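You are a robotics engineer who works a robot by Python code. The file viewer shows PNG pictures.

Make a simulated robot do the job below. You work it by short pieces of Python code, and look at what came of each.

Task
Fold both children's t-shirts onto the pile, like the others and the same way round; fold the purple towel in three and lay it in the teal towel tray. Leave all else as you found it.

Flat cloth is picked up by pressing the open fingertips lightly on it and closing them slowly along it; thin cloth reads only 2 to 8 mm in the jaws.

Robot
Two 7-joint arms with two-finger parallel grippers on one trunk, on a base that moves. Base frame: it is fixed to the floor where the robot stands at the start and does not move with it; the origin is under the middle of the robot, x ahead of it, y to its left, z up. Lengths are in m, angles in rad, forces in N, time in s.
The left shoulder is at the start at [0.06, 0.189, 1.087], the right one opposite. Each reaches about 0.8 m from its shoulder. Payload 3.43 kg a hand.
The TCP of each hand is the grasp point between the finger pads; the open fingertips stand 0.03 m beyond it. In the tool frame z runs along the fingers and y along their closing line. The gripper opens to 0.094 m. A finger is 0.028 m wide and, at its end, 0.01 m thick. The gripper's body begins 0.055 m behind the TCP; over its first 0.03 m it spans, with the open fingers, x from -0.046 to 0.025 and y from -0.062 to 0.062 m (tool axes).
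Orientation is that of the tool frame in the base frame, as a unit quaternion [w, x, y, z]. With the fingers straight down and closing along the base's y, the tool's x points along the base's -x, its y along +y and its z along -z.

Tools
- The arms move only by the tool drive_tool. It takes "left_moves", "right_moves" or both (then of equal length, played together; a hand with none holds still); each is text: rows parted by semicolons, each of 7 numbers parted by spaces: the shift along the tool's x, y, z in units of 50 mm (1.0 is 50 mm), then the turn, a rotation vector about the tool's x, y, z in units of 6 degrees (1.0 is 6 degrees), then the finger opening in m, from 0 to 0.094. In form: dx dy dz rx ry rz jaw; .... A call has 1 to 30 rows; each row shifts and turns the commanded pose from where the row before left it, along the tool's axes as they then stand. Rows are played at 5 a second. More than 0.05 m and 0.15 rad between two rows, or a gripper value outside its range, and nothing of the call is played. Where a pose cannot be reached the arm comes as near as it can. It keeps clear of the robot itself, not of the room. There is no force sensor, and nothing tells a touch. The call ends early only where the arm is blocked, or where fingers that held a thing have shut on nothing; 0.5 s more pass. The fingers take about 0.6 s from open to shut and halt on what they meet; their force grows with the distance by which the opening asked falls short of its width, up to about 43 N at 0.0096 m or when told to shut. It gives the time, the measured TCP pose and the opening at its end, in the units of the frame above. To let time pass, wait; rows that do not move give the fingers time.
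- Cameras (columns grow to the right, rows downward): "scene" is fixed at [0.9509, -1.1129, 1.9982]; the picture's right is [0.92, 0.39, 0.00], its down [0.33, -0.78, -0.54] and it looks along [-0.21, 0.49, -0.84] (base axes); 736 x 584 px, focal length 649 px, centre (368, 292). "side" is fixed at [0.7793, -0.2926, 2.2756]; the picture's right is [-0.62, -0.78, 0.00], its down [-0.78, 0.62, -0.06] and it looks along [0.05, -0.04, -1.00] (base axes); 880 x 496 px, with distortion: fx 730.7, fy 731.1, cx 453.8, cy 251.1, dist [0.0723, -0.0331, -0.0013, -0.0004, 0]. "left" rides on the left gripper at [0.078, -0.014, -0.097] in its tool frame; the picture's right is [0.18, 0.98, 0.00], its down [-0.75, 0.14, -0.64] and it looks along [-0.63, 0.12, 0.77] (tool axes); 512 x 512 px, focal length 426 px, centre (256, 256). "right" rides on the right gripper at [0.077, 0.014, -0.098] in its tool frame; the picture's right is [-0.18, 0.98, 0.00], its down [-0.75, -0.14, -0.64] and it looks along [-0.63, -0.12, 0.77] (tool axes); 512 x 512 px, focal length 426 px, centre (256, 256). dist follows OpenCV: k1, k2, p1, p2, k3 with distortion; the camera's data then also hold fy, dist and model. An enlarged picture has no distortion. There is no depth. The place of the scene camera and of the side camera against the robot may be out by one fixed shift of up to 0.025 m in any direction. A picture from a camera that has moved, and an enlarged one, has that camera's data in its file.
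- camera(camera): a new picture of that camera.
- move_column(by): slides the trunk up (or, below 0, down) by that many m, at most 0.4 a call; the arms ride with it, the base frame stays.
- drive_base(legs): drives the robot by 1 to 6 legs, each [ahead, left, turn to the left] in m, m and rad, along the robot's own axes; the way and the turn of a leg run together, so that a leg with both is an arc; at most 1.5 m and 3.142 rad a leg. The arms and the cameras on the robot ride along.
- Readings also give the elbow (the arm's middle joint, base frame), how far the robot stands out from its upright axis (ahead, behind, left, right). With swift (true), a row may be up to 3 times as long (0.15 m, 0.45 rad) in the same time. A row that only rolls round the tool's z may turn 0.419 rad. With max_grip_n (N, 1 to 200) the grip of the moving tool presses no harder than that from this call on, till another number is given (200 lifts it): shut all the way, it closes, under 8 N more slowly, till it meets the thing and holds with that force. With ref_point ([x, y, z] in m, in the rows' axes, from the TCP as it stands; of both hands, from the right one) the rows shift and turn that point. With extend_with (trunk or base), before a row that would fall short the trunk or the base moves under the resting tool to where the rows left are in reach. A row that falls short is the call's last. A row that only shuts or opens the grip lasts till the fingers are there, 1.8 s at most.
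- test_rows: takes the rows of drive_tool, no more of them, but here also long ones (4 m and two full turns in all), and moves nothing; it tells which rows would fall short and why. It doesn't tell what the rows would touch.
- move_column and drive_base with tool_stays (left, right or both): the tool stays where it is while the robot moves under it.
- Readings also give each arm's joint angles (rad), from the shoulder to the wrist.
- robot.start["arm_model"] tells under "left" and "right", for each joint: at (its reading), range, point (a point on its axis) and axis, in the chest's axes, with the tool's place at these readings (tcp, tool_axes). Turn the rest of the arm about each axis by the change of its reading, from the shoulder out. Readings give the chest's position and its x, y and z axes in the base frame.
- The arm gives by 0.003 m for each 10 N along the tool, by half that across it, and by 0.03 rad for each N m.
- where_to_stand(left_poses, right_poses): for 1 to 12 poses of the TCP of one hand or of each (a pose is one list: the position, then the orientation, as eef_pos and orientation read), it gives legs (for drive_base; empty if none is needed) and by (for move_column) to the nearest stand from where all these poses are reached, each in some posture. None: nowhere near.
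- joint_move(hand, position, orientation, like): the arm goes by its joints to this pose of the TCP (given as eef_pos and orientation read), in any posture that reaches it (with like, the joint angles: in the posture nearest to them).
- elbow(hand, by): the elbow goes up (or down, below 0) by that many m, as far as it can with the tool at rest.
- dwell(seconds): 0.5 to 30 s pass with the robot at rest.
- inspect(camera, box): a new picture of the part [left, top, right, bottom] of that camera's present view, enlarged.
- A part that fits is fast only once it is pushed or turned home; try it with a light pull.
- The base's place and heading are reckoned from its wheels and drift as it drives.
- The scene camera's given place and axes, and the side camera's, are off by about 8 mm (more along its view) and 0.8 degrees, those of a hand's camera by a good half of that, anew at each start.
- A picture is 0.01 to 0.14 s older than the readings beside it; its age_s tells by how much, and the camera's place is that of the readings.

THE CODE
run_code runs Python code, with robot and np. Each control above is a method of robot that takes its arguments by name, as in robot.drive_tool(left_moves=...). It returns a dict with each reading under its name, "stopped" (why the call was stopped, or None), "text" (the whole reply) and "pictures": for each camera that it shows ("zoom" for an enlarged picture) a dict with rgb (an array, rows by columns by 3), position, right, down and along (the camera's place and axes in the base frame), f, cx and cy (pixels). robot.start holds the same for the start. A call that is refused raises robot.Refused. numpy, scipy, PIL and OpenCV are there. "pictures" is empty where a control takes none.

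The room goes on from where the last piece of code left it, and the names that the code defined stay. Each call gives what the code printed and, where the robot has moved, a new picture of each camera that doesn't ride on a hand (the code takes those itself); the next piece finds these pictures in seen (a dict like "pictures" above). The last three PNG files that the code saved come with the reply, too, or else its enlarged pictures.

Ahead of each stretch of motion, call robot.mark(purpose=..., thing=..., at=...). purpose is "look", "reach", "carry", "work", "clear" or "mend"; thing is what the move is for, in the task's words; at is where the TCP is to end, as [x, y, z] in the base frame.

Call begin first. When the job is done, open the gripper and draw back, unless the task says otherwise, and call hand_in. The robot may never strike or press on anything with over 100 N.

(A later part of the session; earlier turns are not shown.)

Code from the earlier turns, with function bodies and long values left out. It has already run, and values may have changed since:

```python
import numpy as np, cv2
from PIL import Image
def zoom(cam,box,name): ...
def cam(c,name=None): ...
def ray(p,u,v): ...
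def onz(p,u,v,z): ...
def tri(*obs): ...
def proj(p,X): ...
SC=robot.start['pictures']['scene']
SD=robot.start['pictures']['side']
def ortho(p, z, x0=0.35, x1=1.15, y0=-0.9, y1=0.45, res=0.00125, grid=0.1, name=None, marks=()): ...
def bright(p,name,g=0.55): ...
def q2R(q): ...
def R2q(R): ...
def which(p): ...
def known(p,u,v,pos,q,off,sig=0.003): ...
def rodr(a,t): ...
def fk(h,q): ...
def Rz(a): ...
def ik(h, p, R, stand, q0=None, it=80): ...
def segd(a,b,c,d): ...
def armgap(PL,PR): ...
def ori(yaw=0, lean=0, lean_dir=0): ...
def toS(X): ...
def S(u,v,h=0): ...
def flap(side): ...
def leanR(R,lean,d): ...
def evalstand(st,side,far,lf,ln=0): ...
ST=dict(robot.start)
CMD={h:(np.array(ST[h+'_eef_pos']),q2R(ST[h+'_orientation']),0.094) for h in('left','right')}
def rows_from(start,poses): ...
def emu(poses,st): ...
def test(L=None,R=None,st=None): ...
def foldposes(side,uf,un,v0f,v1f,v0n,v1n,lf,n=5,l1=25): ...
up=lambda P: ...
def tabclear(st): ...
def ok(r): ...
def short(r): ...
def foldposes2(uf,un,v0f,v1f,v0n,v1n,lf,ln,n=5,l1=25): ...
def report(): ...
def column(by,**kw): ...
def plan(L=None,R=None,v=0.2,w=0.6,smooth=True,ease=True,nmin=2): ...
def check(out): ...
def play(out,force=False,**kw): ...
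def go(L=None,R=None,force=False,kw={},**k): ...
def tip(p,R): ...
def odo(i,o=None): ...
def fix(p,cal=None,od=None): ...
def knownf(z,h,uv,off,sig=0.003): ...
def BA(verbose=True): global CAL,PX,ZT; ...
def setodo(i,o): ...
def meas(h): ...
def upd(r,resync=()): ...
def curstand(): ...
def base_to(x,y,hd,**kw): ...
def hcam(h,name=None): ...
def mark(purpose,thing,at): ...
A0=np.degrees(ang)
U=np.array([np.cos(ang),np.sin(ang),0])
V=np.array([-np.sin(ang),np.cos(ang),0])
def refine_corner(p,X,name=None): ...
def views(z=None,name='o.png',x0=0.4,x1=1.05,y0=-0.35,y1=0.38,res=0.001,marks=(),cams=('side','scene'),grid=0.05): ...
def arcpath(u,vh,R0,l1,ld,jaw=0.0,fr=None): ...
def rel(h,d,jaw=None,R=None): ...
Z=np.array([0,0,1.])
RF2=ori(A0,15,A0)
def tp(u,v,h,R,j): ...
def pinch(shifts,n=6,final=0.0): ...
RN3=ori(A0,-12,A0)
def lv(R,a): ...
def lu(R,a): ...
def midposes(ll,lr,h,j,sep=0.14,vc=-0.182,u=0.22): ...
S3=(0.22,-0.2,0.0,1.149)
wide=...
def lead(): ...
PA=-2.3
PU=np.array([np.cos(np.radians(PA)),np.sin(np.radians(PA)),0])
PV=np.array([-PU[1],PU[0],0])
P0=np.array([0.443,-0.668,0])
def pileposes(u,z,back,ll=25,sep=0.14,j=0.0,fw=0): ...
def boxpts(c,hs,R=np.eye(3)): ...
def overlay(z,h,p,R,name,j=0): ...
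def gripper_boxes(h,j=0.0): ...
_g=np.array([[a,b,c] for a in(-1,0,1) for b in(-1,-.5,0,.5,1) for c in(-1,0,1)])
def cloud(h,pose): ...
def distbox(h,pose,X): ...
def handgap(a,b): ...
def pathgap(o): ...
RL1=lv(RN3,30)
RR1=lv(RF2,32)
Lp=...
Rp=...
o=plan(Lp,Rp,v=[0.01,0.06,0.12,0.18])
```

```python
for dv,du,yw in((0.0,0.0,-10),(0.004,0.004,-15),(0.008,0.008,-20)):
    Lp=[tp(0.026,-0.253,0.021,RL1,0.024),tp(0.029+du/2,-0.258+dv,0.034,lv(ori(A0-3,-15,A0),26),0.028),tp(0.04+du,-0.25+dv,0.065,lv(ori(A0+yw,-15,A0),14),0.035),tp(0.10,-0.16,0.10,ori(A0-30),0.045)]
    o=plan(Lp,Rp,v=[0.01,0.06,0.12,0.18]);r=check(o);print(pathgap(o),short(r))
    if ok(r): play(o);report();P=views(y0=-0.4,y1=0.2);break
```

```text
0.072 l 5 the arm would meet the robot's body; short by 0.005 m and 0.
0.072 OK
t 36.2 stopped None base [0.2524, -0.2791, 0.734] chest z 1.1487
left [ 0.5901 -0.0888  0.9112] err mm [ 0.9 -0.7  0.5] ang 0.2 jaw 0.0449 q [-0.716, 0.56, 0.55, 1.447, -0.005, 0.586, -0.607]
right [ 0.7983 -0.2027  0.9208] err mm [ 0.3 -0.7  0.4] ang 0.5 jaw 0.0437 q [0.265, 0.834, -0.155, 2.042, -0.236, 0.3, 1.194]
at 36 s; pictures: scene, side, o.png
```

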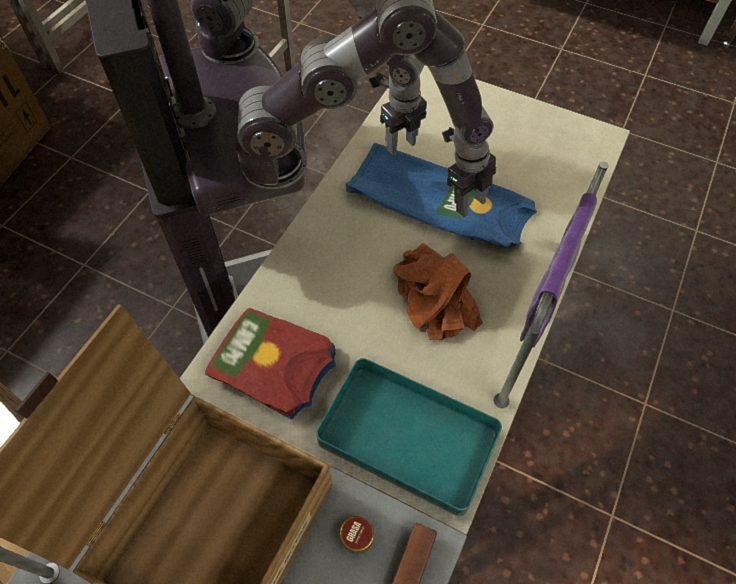

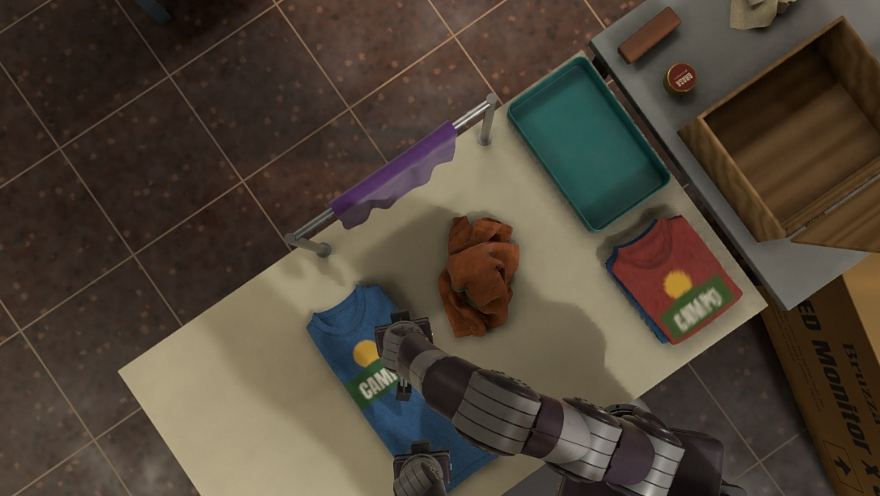

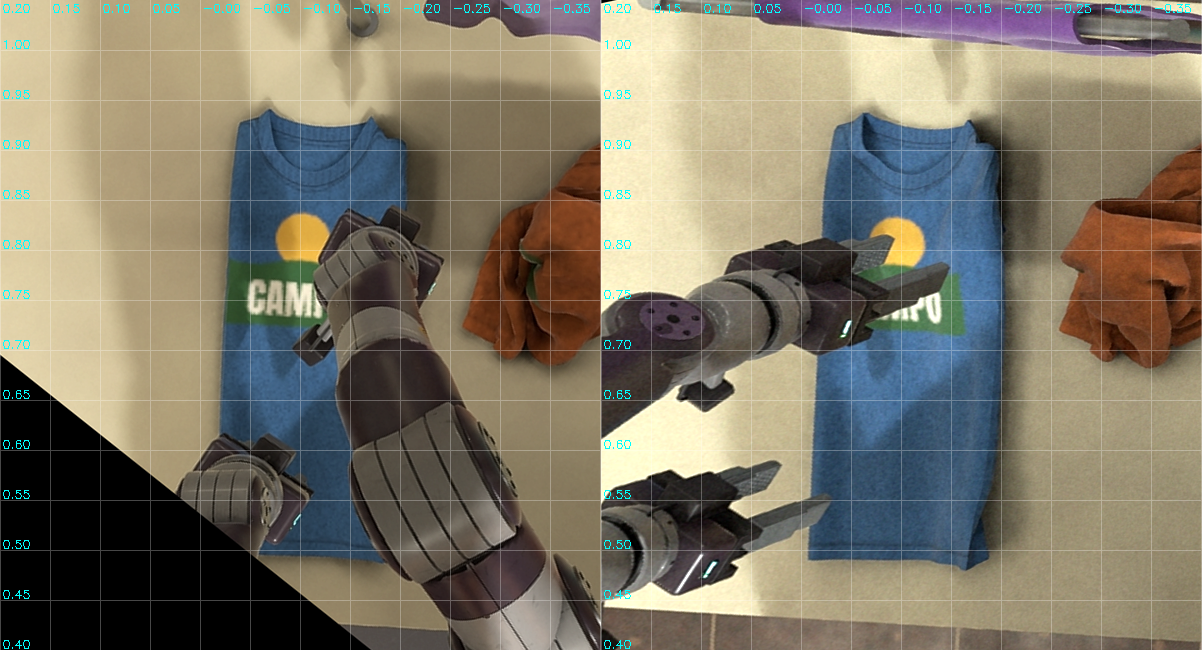

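```python
a,b=midposes(18,0,0.06,0.05,sep=0.145,vc=-0.18)
mark('reach','blue t-shirt',b[0])
r=base_to(0.24,-0.23,5,tool_stays='both');report()
o=plan([(0.5*(CMD['left'][0]+a[0])+0.035*V+0.01*Z,leanR(ori(A0-60),12,A0-90),0.05),a],[(0.5*(CMD['right'][0]+b[0])-0.015*V+0.01*Z,ori(A0-58,3,A0),0.05),b],v=0.18);print(pathgap(o))
if pathgap(o)>0.015 and play(o): report();P=views(y0=-0.4,y1=0.2);L3=hcam('left','l.png');R3=hcam('right','r.png')
```

```text
t 42.2 stopped None base [0.2504, -0.2276, 0.089] chest z 1.1485
left [ 0.5875 -0.0833  0.9104] err mm [0. 0. 0.] ang 0.0 jaw 0.0449 q [-0.255, 0.248, 0.73, 1.852, 0.007, 0.312, -0.431]
right [ 0.798  -0.1944  0.9207] err mm [0. 0. 0.] ang 0.0 jaw 0.0437 q [-0.354, 1.087, -0.206, 1.501, -0.106, 0.637, 1.026]
0.03
t 45.8 stopped None base [0.2503, -0.2276, 0.089] chest z 1.1485
left [ 0.7136 -0.0358  0.8699] err mm [ 0.6 -1.5  0.7] ang 0.3 jaw 0.0509 q [0.045, 0.654, 0.709, 1.197, 0.487, 0.707, -2.176]
right [ 0.7026 -0.1893  0.8707] err mm [-0.3 -1.   0. ] ang 0.2 jaw 0.0497 q [-0.431, 1.007, -0.073, 1.723, -0.003, 0.483, 2.168]
at 46 s; pictures: scene, side, o.png, l.png, r.png
```

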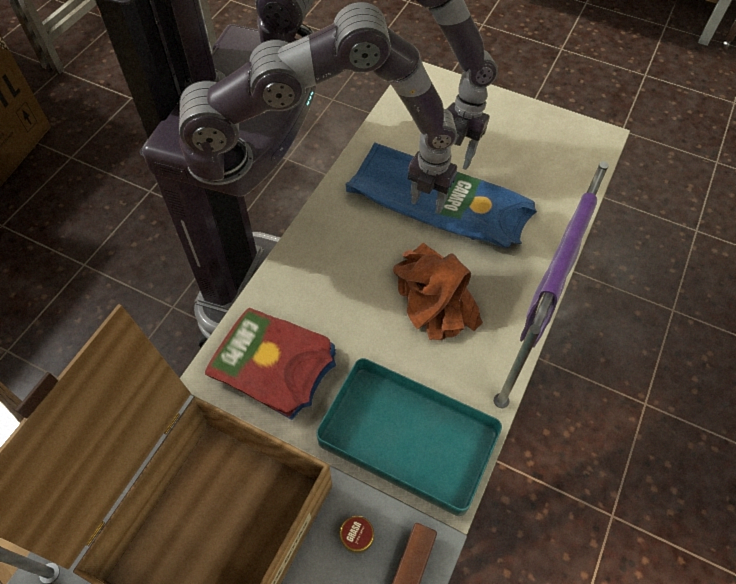

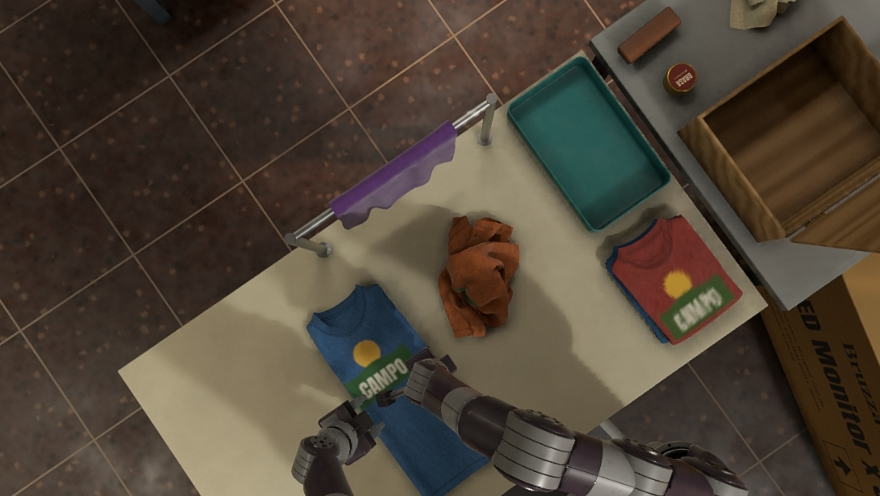

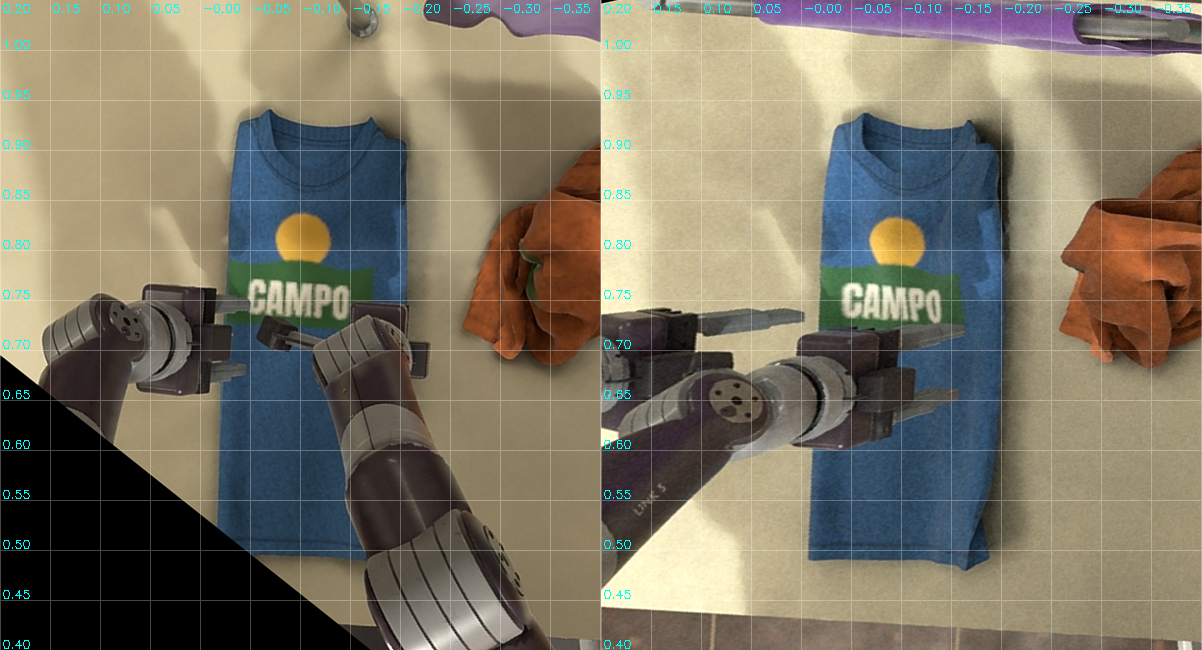

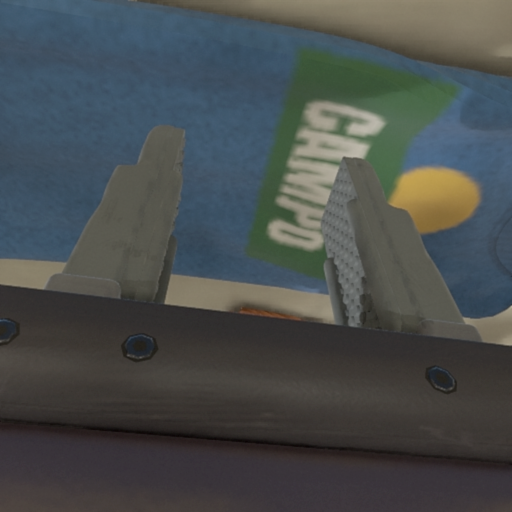

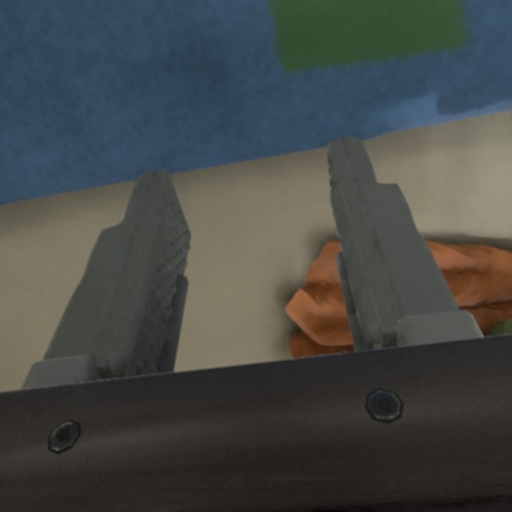

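```python
print('band BR',tri((fix(L3),246,252),(fix(R3),283,72)),onz(fix(R3),283,72,ZT+0.015),onz(fix(L3),246,252,ZT+0.015))
print('band BL',onz(fix(L3),298,49,ZT+0.01),'sun',onz(fix(L3),436,200,ZT+0.015))
print('band TR',onz(fix(R3),467,46,ZT+0.015))
for uv in[(150,6),(300,30),(400,56)]:print('left edge',onz(fix(L3),*uv,ZT+0.006))
for uv in[(10,204),(250,159),(500,111)]:print('right edge',onz(fix(R3),*uv,ZT+0.012))
def tipshow(cams=('side','scene'),hands=('left','right'),name='t.png',half=40):
    ims=[];out={}
    for h in hands:
        row=[]
        for c in cams:
            p,R=meas(h);w=ST[h+'_gripper_width']/2;base=fix(SD if c=='side' else SC);uv=proj(base,p);H,W=base['rgb'].shape[:2]
            box=[int(np.clip(uv[0]-half,0,W-2*half)),int(np.clip(uv[1]-half,0,H-2*half))];box+=[box[0]+2*half,box[1]+2*half]
            z=robot.inspect(camera=c,box=box)['pictures']['zoom'];F=fix(z);im=(255*(z['rgb']/255.)**0.55).astype(np.uint8).copy()
            for s in(-1,1):
                q=proj(F,p+np.array([[-.014,s*w,.03],[.014,s*w,.03],[.014,s*(w+.01),.03],[-.014,s*(w+.01),.03]])@R.T)
                cv2.polylines(im,[np.round(q).astype(np.int32)],True,(255,0,0),1)
            cc=proj(F,p);x0=int(np.clip(cc[0]-240,0,im.shape[1]-480));y0=int(np.clip(cc[1]-240,0,im.shape[0]-480))
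            row.append(im[y0:y0+480,x0:x0+480]);out[h,c]=(F,x0,y0,np.linalg.norm(p-F['position'])/F['f'])
        ims.append(np.hstack(row))
    Image.fromarray(np.vstack(ims)).save(name);print({k:round(v[3]*1000,3) for k,v in out.items()},'mm/px');return out
T=tipshow()
```

```text
band BR (array([ 0.7167, -0.1686,  0.7895]), [0.0004463065357139606, 0.00044630653571391533]) [ 0.7163 -0.1667  0.7957] [ 0.7167 -0.1588  0.7957]
band BL [ 0.7237 -0.0239  0.7907] sun [ 0.808  -0.0908  0.7957]
band TR [ 0.784  -0.1746  0.7957]
left edge [ 0.6691 -0.0179  0.7867]
left edge [ 0.7235 -0.019   0.7867]
left edge [ 0.763  -0.0235  0.7867]
right edge [ 0.5758 -0.1947  0.7927]
right edge [ 0.6942 -0.2004  0.7927]
right edge [ 0.7998 -0.205   0.7927]
{('left', 'side'): np.float64(0.311), ('left', 'scene'): np.float64(0.336), ('right', 'side'): np.float64(0.307), ('right', 'scene'): np.float64(0.315)} mm/px
at 46 s; pictures: t.png
```

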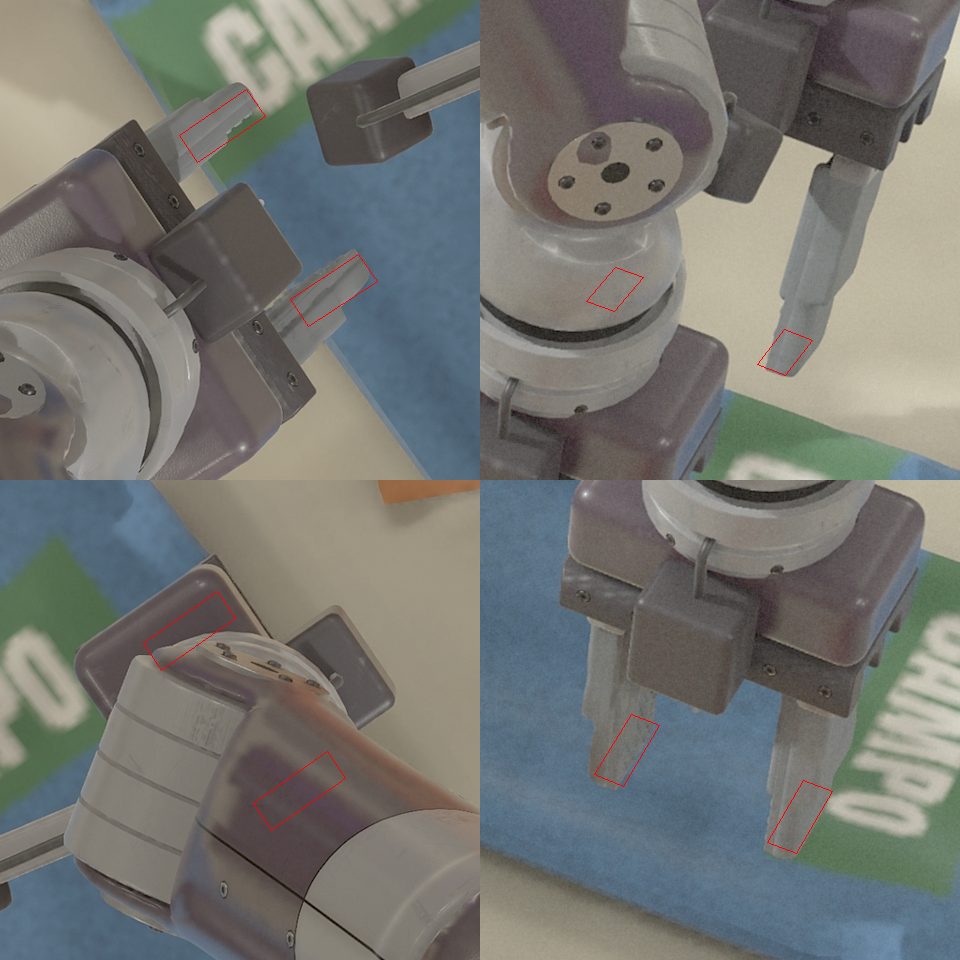

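```python
RLm=CMD['left'][1];RRm=CMD['right'][1]
Lg=(tip([0.711,-0.038,ZT+0.0055],RLm),RLm,0.05);Rg=(tip([0.703,-0.182,ZT+0.002],RRm),RRm,0.05)
mark('reach','blue t-shirt',Rg[0])
go([(Lg[0]+0.02*Z,*Lg[1:]),Lg],[(Rg[0]+0.02*Z,*Rg[1:]),Rg],v=[0.12,0.045]);report()
pinch({'left':0*V,'right':0*V});report()
P=views(y0=-0.4,y1=0.2);L3=hcam('left','l.png');R3=hcam('right','r.png')
```

```text
t 47.4 stopped None base [0.2503, -0.2276, 0.089] chest z 1.1489
left [ 0.7122 -0.0302  0.8177] err mm [ 0.6 -1.5  3. ] ang 0.3 jaw 0.0499 q [0.059, 0.801, 0.726, 1.101, 0.525, 0.654, -2.239]
right [ 0.7026 -0.1823  0.8162] err mm [-0.4 -0.3  3.5] ang 0.2 jaw 0.0497 q [-0.442, 1.145, -0.04, 1.618, -0.003, 0.415, 2.178]
STOPPED time: 54.7
left_eef_pos: [0.7188, -0.0332, 0.8182]
left_orientation: [0.108, 0.723, 0.673, -0.116]
left_gripper_width: 0.0089
left_joint angles: [0.059, 0.794, 0.73, 1.107, 0.527, 0.651, -2.238]
left_elbow: [0.56, 0.006, 1.233]
right_eef_pos: [0.7085, -0.1851, 0.8174]
right_orientation: [-0.002, 0.734, 0.679, 0.002]
right_gripper_width: 0.0089
right_joint angles: [-0.44, 1.14, -0.038, 1.621, 0.009, 0.415, 2.169]
right_elbow: [0.584, -0.2592, 1.256]
left joints allow a turn about the tool's z of: [0.873, -5.236]
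right joints allow a turn about the tool's z of: [0.873, -5.061]
trunk travel left (down, up): [-0.721, 0.269]
robot x, y, heading: [0.2503, -0.2276, 0.089]
stands out: [0.55, 0.25, 0.29, 0.28]
chest position: [0.2495, -0.2272, 1.1485]
chest axes: [[0.996, 0.0897, -0.002], [-0.0897, 0.996, -0.0006], [0.0019, 0.0008, 1.0]]
stopped in row 6 (left hand): the held thing left the tool; the commanded pose is now the measured one
t 54.7 stopped stopped in row 6 (left hand): the held thing left the tool; the commanded pose is now the measured one base [0.2503, -0.2276, 0.089] chest z 1.1485
left [ 0.7126 -0.0303  0.8182] err mm [0. 0. 0.] ang 0.0 jaw 0.0089 q [0.059, 0.794, 0.73, 1.107, 0.527, 0.651, -2.238]
right [ 0.7037 -0.1823  0.8174] err mm [0. 0. 0.] ang 0.0 jaw 0.0089 q [-0.44, 1.14, -0.038, 1.621, 0.009, 0.415, 2.169]
at 55 s; pictures: scene, side, o.png, l.png, r.png
```

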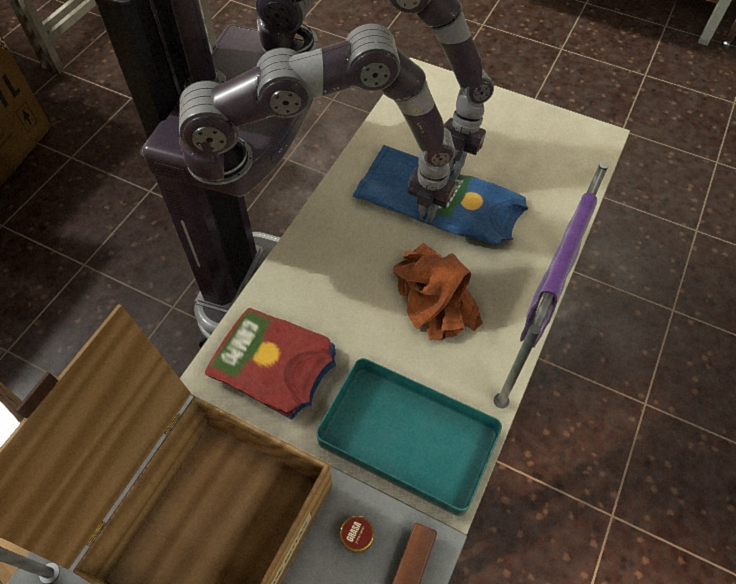

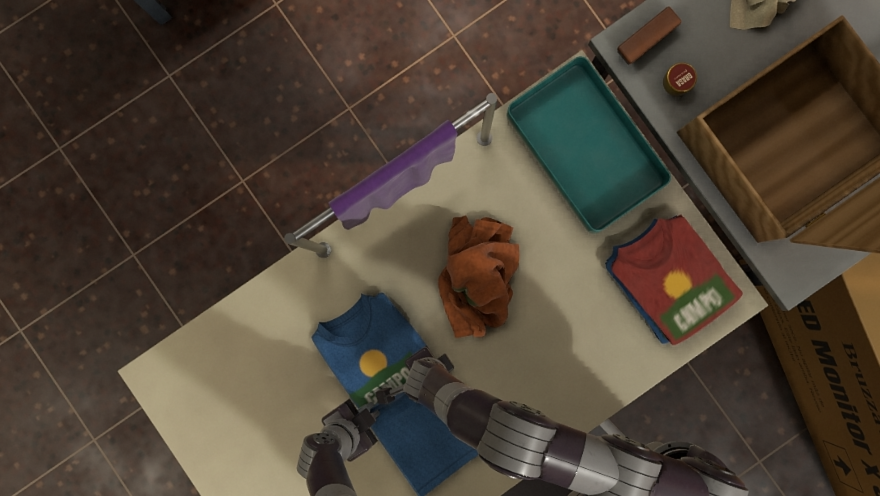

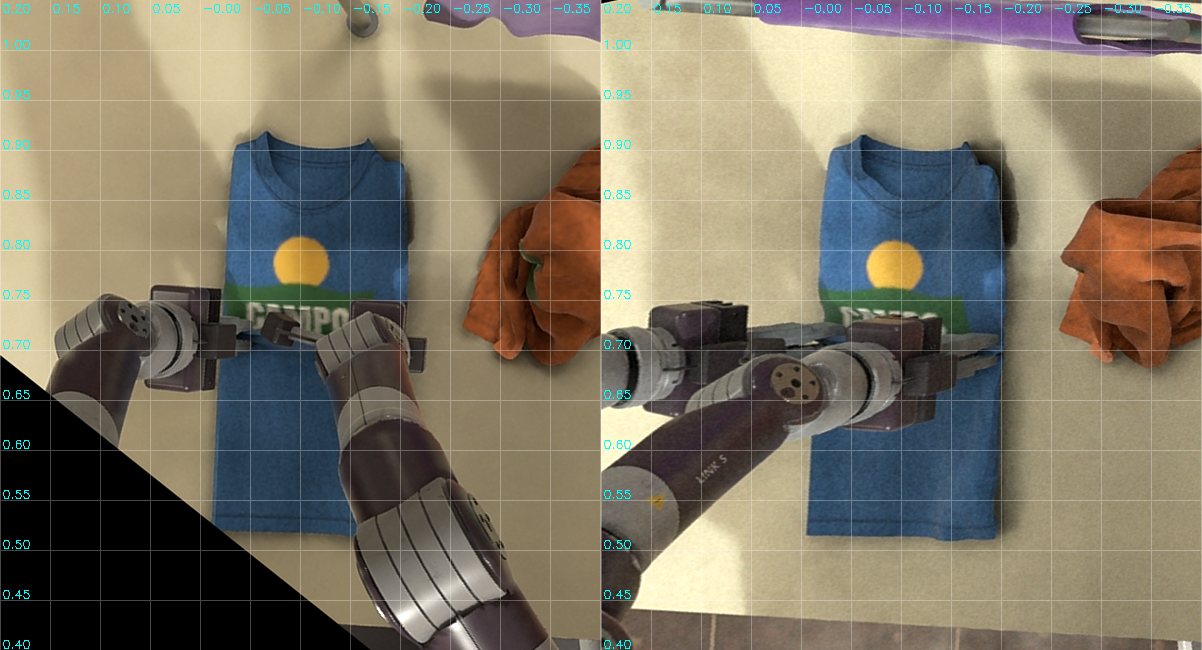

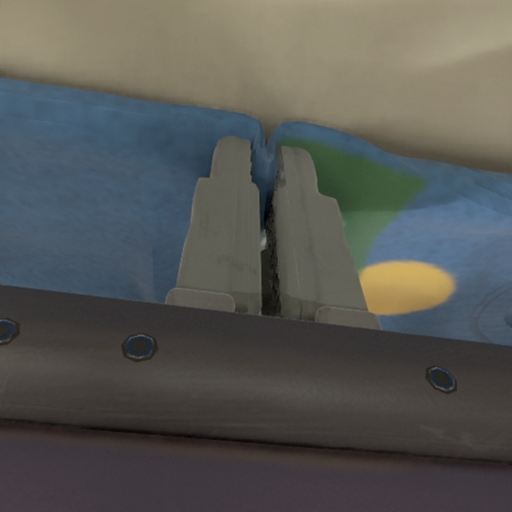

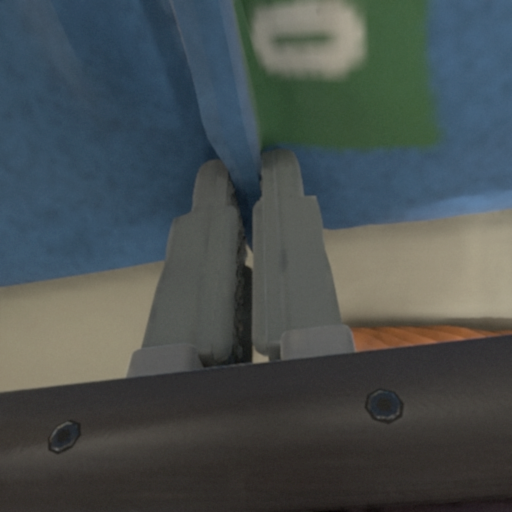

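```python
play({h:[(CMD[h][0]-0.001*Z,CMD[h][1],0.0)] for h in CMD});report()
tl=CMD['left'][0]+0.03*CMD['left'][1][:,2];tr=CMD['right'][0]+0.03*CMD['right'][1][:,2];SEP=np.linalg.norm((tl-tr)[:2]);print(SEP)
def pileposes(u,z,back,ll=18,sep=None,j=0.0,v=0):
    out=[];sep=sep or SEP
    for s,l in((1,ll),(-1,0)):
        R=leanR(leanR(ori(PA-90),l,PA-90),back,PA);out.append((tip(P0+u*PU+(v+s*sep/2)*PV+z*Z,R),R,j))
    return out
for S4 in[(0.1,-0.47,-10,1.149),(0.06,-0.47,-15,1.149),(0.1,-0.5,0,1.149),(0.06,-0.5,0,1.149),(0.06,-0.5,-8,1.149),(0.1,-0.45,-20,1.149),(0.1,-0.5,-8,1.22),(0.06,-0.5,-8,1.22)]:
  s=(S4[0],S4[1],np.radians(S4[2]),S4[3])
  for bk in(30,20):
    pp=[pileposes(*x) for x in[(0.2,1.08,15),(0.215,1.02,15),(0.12,0.92,20),(0.025,0.845,bk),(0.0,0.85,bk),(-0.02,0.9,15)]]
    L=[rel('left',0.1*Z)]+emu([p[0] for p in pp],s);R=[rel('right',0.1*Z)]+emu([p[1] for p in pp],s)
    print(S4,bk,np.round(tabclear(s),2),short(test(L,R)))
```

```text
t 60.0 stopped None base [0.2503, -0.2276, 0.089] chest z 1.1487
left [ 0.7128 -0.0301  0.8181] err mm [0.2 0.2 0.9] ang 0.2 jaw 0.006 q [0.061, 0.799, 0.728, 1.103, 0.531, 0.654, -2.238]
right [ 0.7038 -0.1823  0.8169] err mm [0.1 0.  0.5] ang 0.0 jaw 0.0089 q [-0.44, 1.141, -0.038, 1.618, 0.009, 0.415, 2.169]
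0.1426934114643389
(0.1, -0.47, -10, 1.149) 30 [0.08 0.35] OK
(0.1, -0.47, -10, 1.149) 20 [0.08 0.35] OK
(0.06, -0.47, -15, 1.149) 30 [0.13 0.37] r 2 joint 6 at its end (1 is at the shoulder
(0.06, -0.47, -15, 1.149) 20 [0.13 0.37] r 2 joint 6 at its end (1 is at the shoulder
(0.1, -0.5, 0, 1.149) 30 [0.04 0.35] r 5 joint 2 at its end (1 is at the shoulder
(0.1, -0.5, 0, 1.149) 20 [0.04 0.35] OK
(0.06, -0.5, 0, 1.149) 30 [0.08 0.39] r 5 joint 2, 3 at its end (1 is at the shoulder
(0.06, -0.5, 0, 1.149) 20 [0.08 0.39] OK
(0.06, -0.5, -8, 1.149) 30 [0.11 0.39] r 5 joint 3 at its end (1 is at the shoulder
(0.06, -0.5, -8, 1.149) 20 [0.11 0.39] OK
(0.1, -0.45, -20, 1.149) 30 [0.12 0.32] OK
(0.1, -0.45, -20, 1.149) 20 [0.12 0.32] OK
(0.1, -0.5, -8, 1.22) 30 [0.07 0.35] l 5, 6, 7 joint 3 at its end (1 is at the shoulder | r 5, 6 joint 3 at its end (1 is at the shoulder
(0.1, -0.5, -8, 1.22) 20 [0.07 0.35] l 5, 6, 7 joint 3, 7 at its end (1 is at the shoulder | r 5 joint 3 at its end (1 is at the shoulder
(0.06, -0.5, -8, 1.22) 30 [0.11 0.39] l 5, 6, 7 joint 3 at its end (1 is at the shoulder | r 5, 6 joint 3 at its end (1 is at the shoulder
(0.06, -0.5, -8, 1.22) 20 [0.11 0.39] l 6 joint 3, 7 at its end (1 is at the shoulder | r 6 joint 3 at its end (1 is at the shoulder
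at 60 s; pictures: scene, side
```

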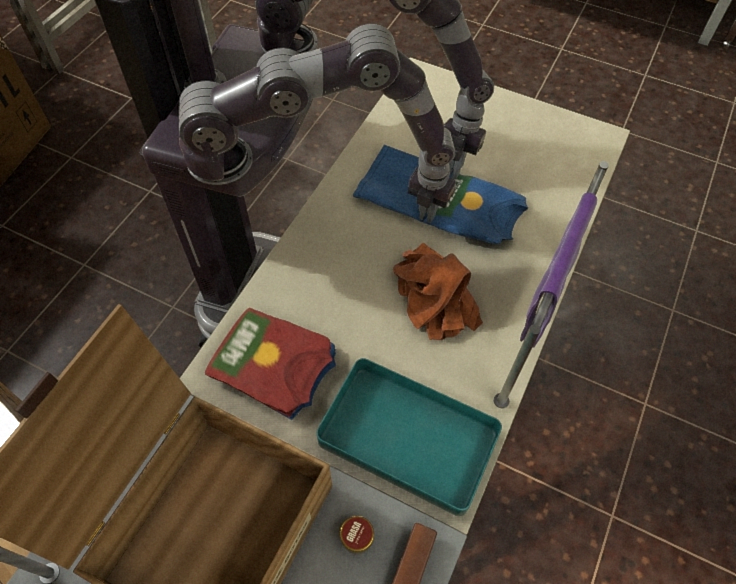

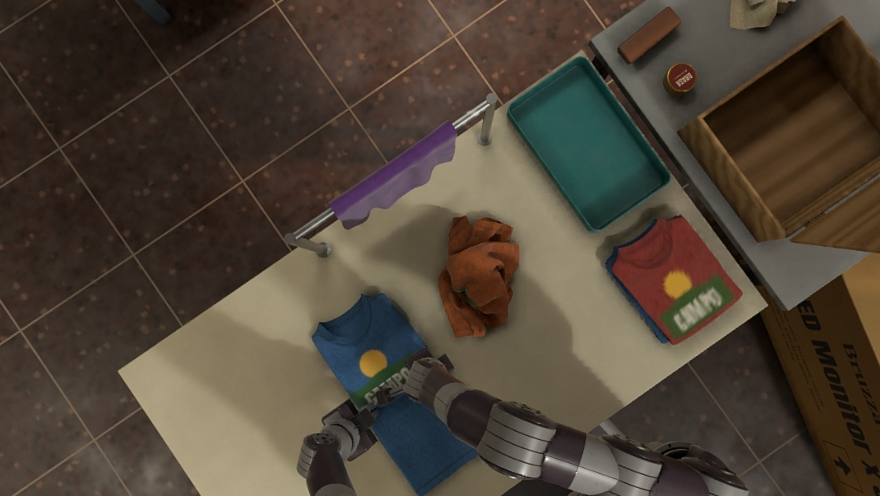

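```python
def tipof(h): return CMD[h][0]+0.03*CMD[h][1][:,2]
def lift(h,dz,back,dx=0):
    R=lu(CMD[h][1],back);return (tip(tipof(h)+dz*Z+dx*U,R),R,0.0)
mark('carry','blue t-shirt',pileposes(0.02,0.845,30)[1][0])
o=plan([lift('left',0.1,3),lift('left',0.21,9),lift('left',0.28,14,-0.02)],[lift('right',0.1,3),lift('right',0.21,9),lift('right',0.28,14,-0.02)],v=0.13);print(pathgap(o))
if play(o):
    report();z=zoom('scene',[350,60,560,260],'z0.png');bright(z,'z0.png',0.7);L3=hcam('left','l.png');R3=hcam('right','r.png')
```

```text
0.028
t 62.9 stopped None base [0.2503, -0.2276, 0.089] chest z 1.1486
left [ 0.6863 -0.0289  1.0956] err mm [ 0.5 -0.4 -0.7] ang 0.3 jaw 0.006 q [0.101, 0.007, 0.642, 1.538, 0.492, 0.871, -2.176]
right [ 0.6772 -0.1813  1.0943] err mm [ 0.7 -0.8 -1.2] ang 0.3 jaw 0.006 q [-0.552, 0.447, -0.147, 1.934, -0.232, 0.733, 2.443]
at 65 s; pictures: scene, side, z0.png, l.png, r.png
```

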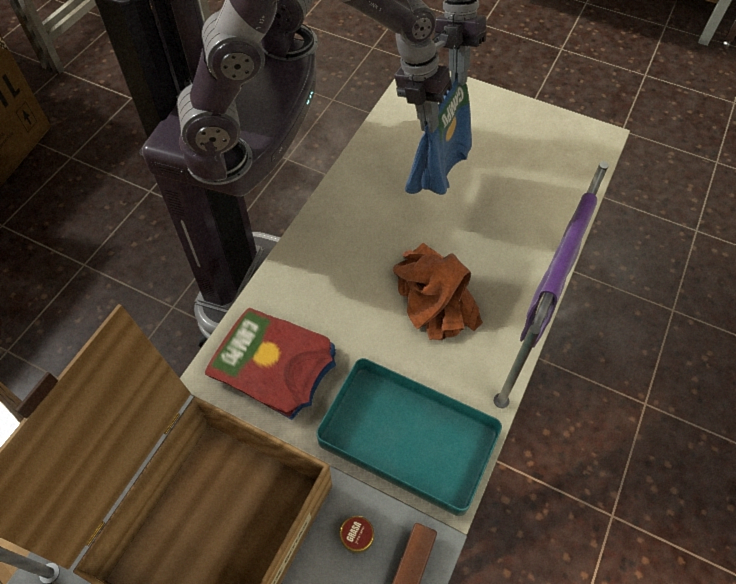

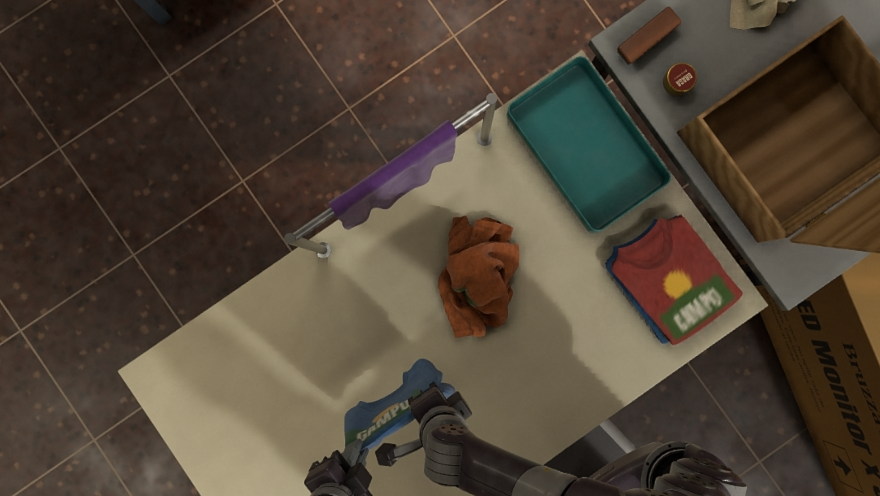

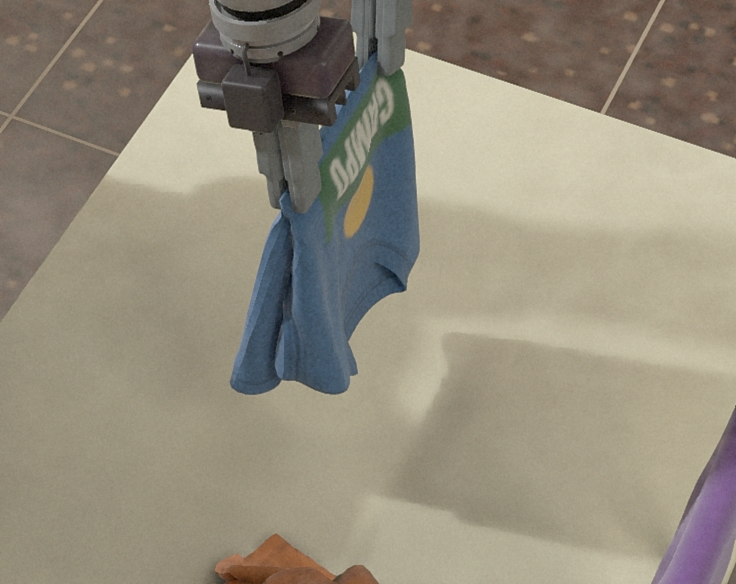

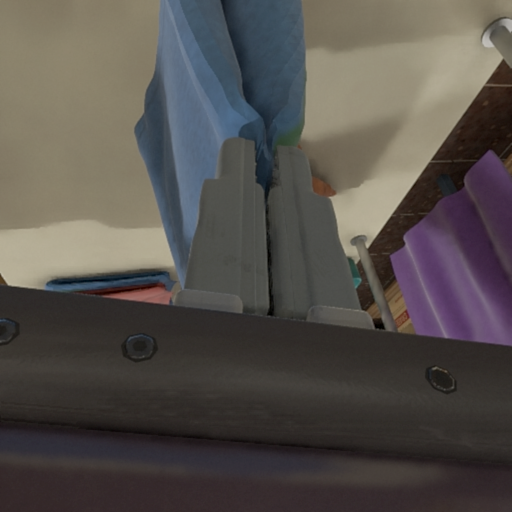

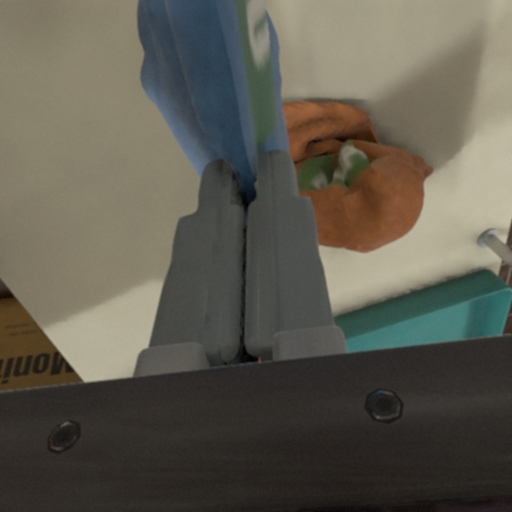

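```python
r=base_to(0.1,-0.46,-14);report()
pp=pileposes(0.205,1.062,15)
o=plan([pp[0]],[pp[1]],v=0.15);print(pathgap(o),tipof('right'),pp[1][0])
T=tipshow(name='t.png')
```

```text
t 67.2 stopped None base [0.0999, -0.4578, -0.249] chest z 1.1487
left [ 0.5833 -0.414   1.0948] err mm [0. 0. 0.] ang 0.0 jaw 0.0058 q [0.099, 0.002, 0.646, 1.543, 0.494, 0.86, -2.178]
right [ 0.5249 -0.5536  1.0934] err mm [0. 0. 0.] ang 0.0 jaw 0.0058 q [-0.552, 0.449, -0.145, 1.934, -0.234, 0.731, 2.445]
0.025 [ 0.5315 -0.5564  1.0643] [ 0.6372 -0.7472  1.091 ]
{('left', 'side'): np.float64(0.262), ('left', 'scene'): np.float64(0.256), ('right', 'side'): np.float64(0.268), ('right', 'scene'): np.float64(0.244)} mm/px
at 68 s; pictures: scene, side, t.png
```

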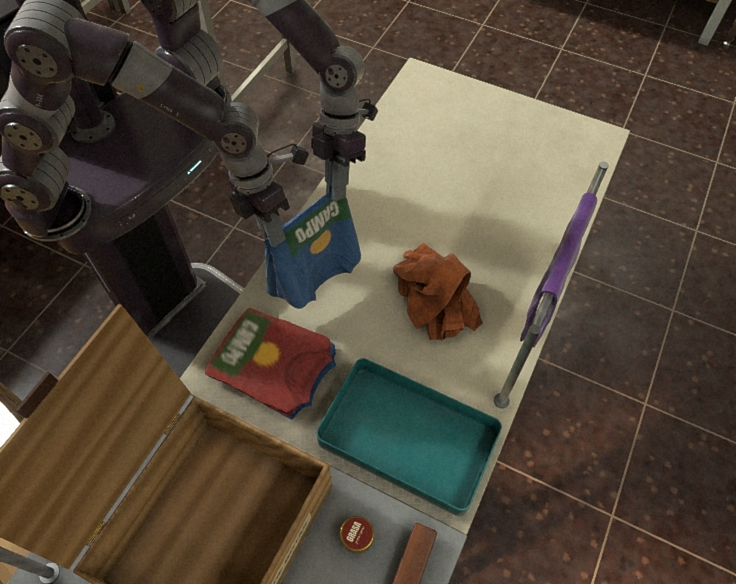

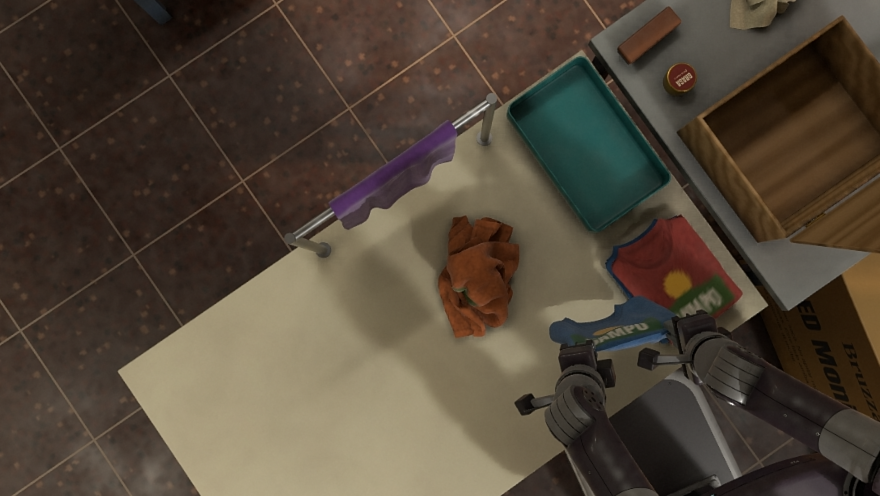

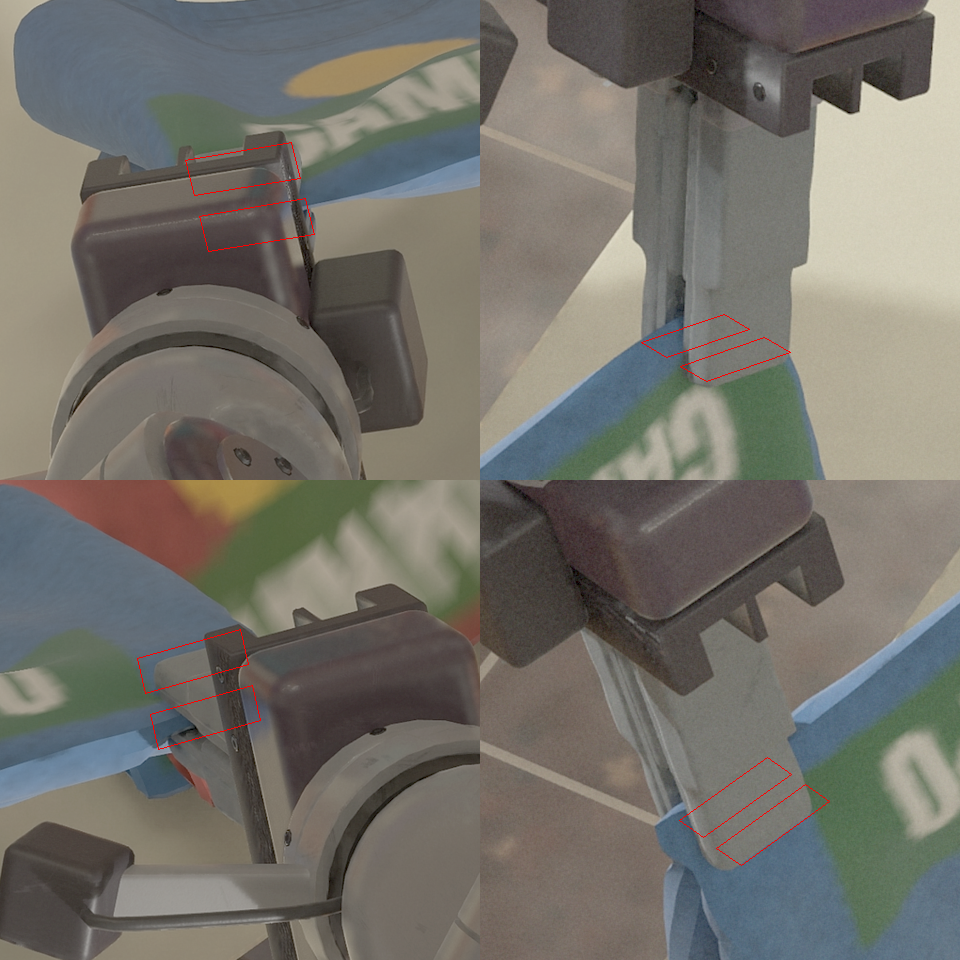

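```python
pp=[pileposes(*x) for x in[(0.20,1.055,15),(0.213,1.035,15),(0.208,1.008,15),(0.175,0.96,18)]]
o=plan([p[0] for p in pp],[p[1] for p in pp],v=[0.16,0.08,0.06,0.08]);print(pathgap(o))
def boxgap(o):
    X=np.vstack([cloud(h,p) for h in o for p in o[h]]);return round(float((X[:,1]+0.84+0.073*np.clip(X[:,0]-0.5,0,0.3)).min()),3)
print(boxgap(o))
if play(o):
    report();z=zoom('scene',[190,230,390,440],'z0.png');bright(z,'z0.png',0.7);z=zoom('side',[560,170,780,370],'z1.png');bright(z,'z1.png',0.7);L3=hcam('left','l.png')
```

```text
0.024
0.051
t 73.7 stopped None base [0.0997, -0.458, -0.249] chest z 1.1489
left [ 0.6106 -0.5949  0.9871] err mm [-1.7 -0.7 -0. ] ang 0.4 jaw 0.0058 q [-0.365, 0.38, 0.661, 1.337, 0.297, 0.347, -1.319]
right [ 0.6039 -0.7473  0.9889] err mm [-1.9 -1.4  0.4] ang 0.4 jaw 0.0058 q [-0.031, 0.721, -0.023, 1.733, 0.145, 0.4, 1.274]
at 74 s; pictures: scene, side, z0.png, z1.png, l.png
```

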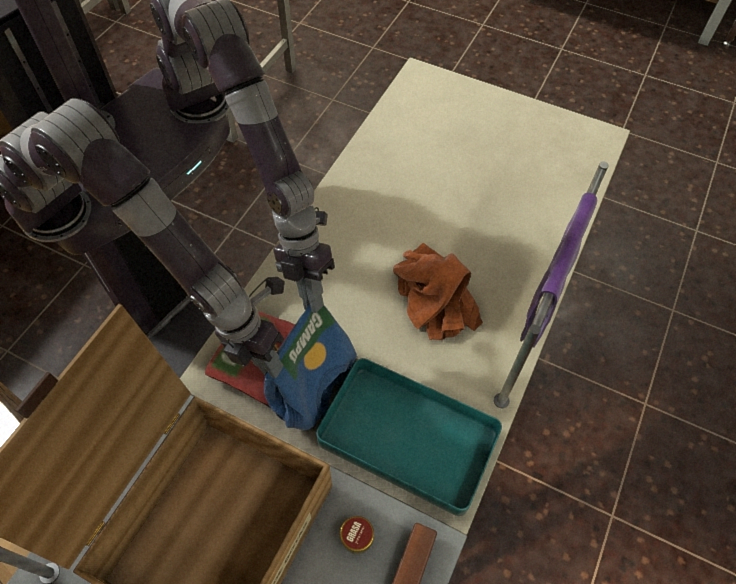

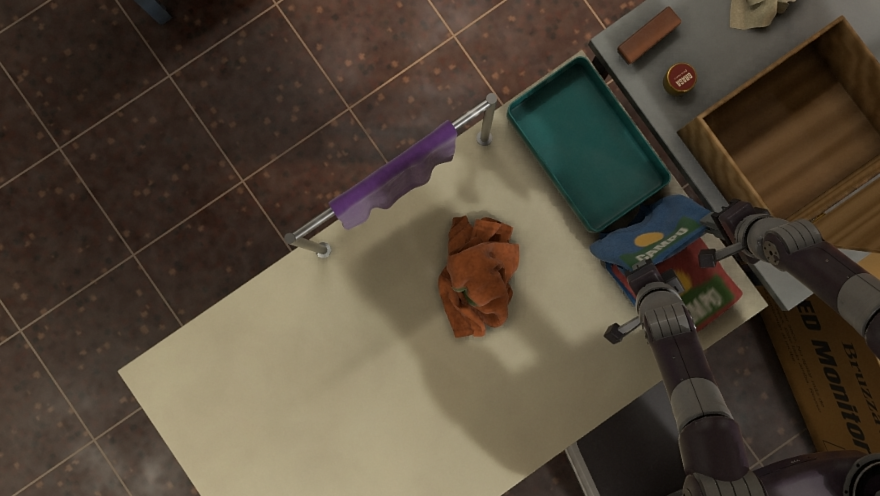

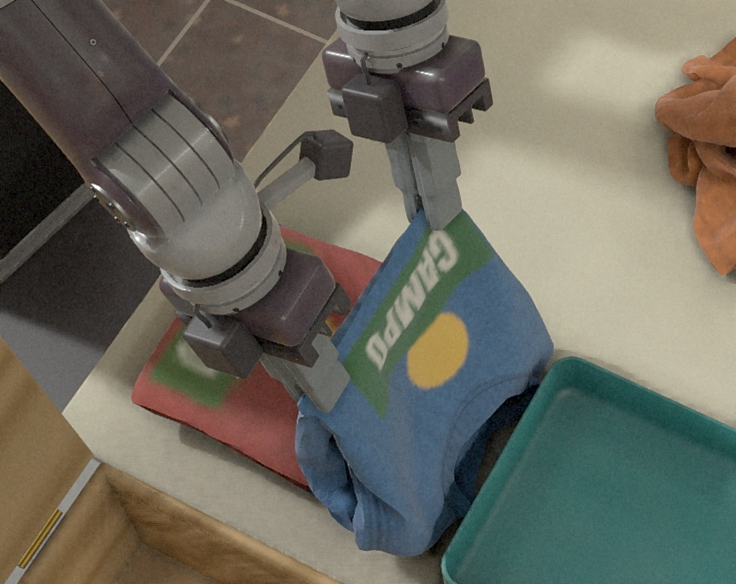

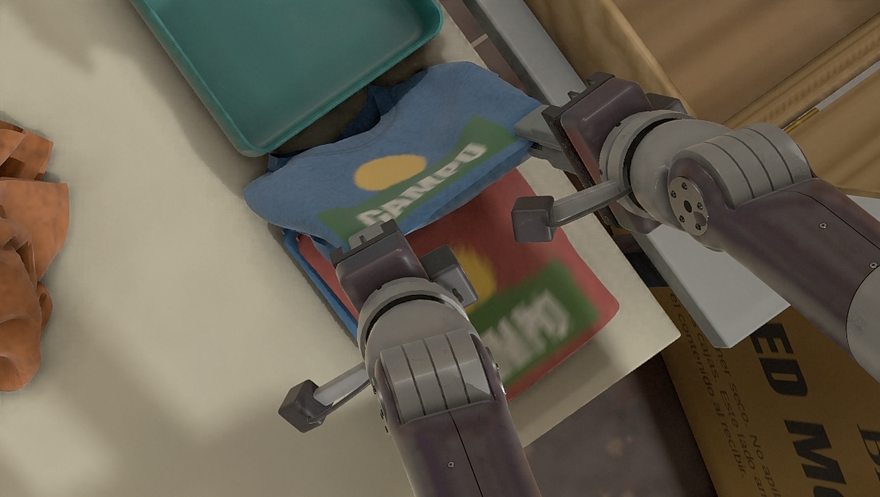

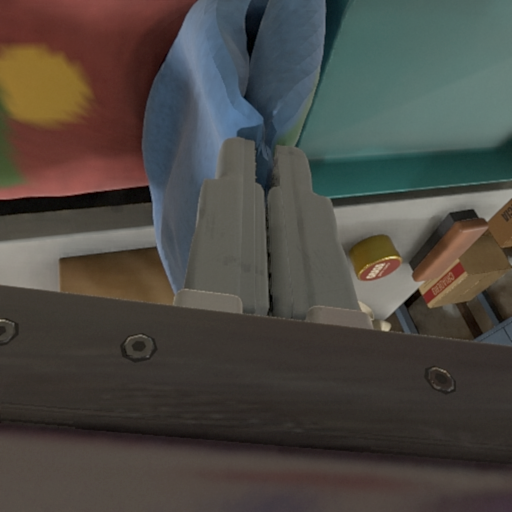

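```python
z=zoom('scene',[262,335,372,440],'z0.png');bright(z,'z0.png',0.5);zs1=z
z=zoom('side',[585,180,715,275],'z1.png');bright(z,'z1.png',0.5);zs2=z;R3=hcam('right','r.png')
```

```text
at 74 s; pictures: z0.png, z1.png, r.png
```

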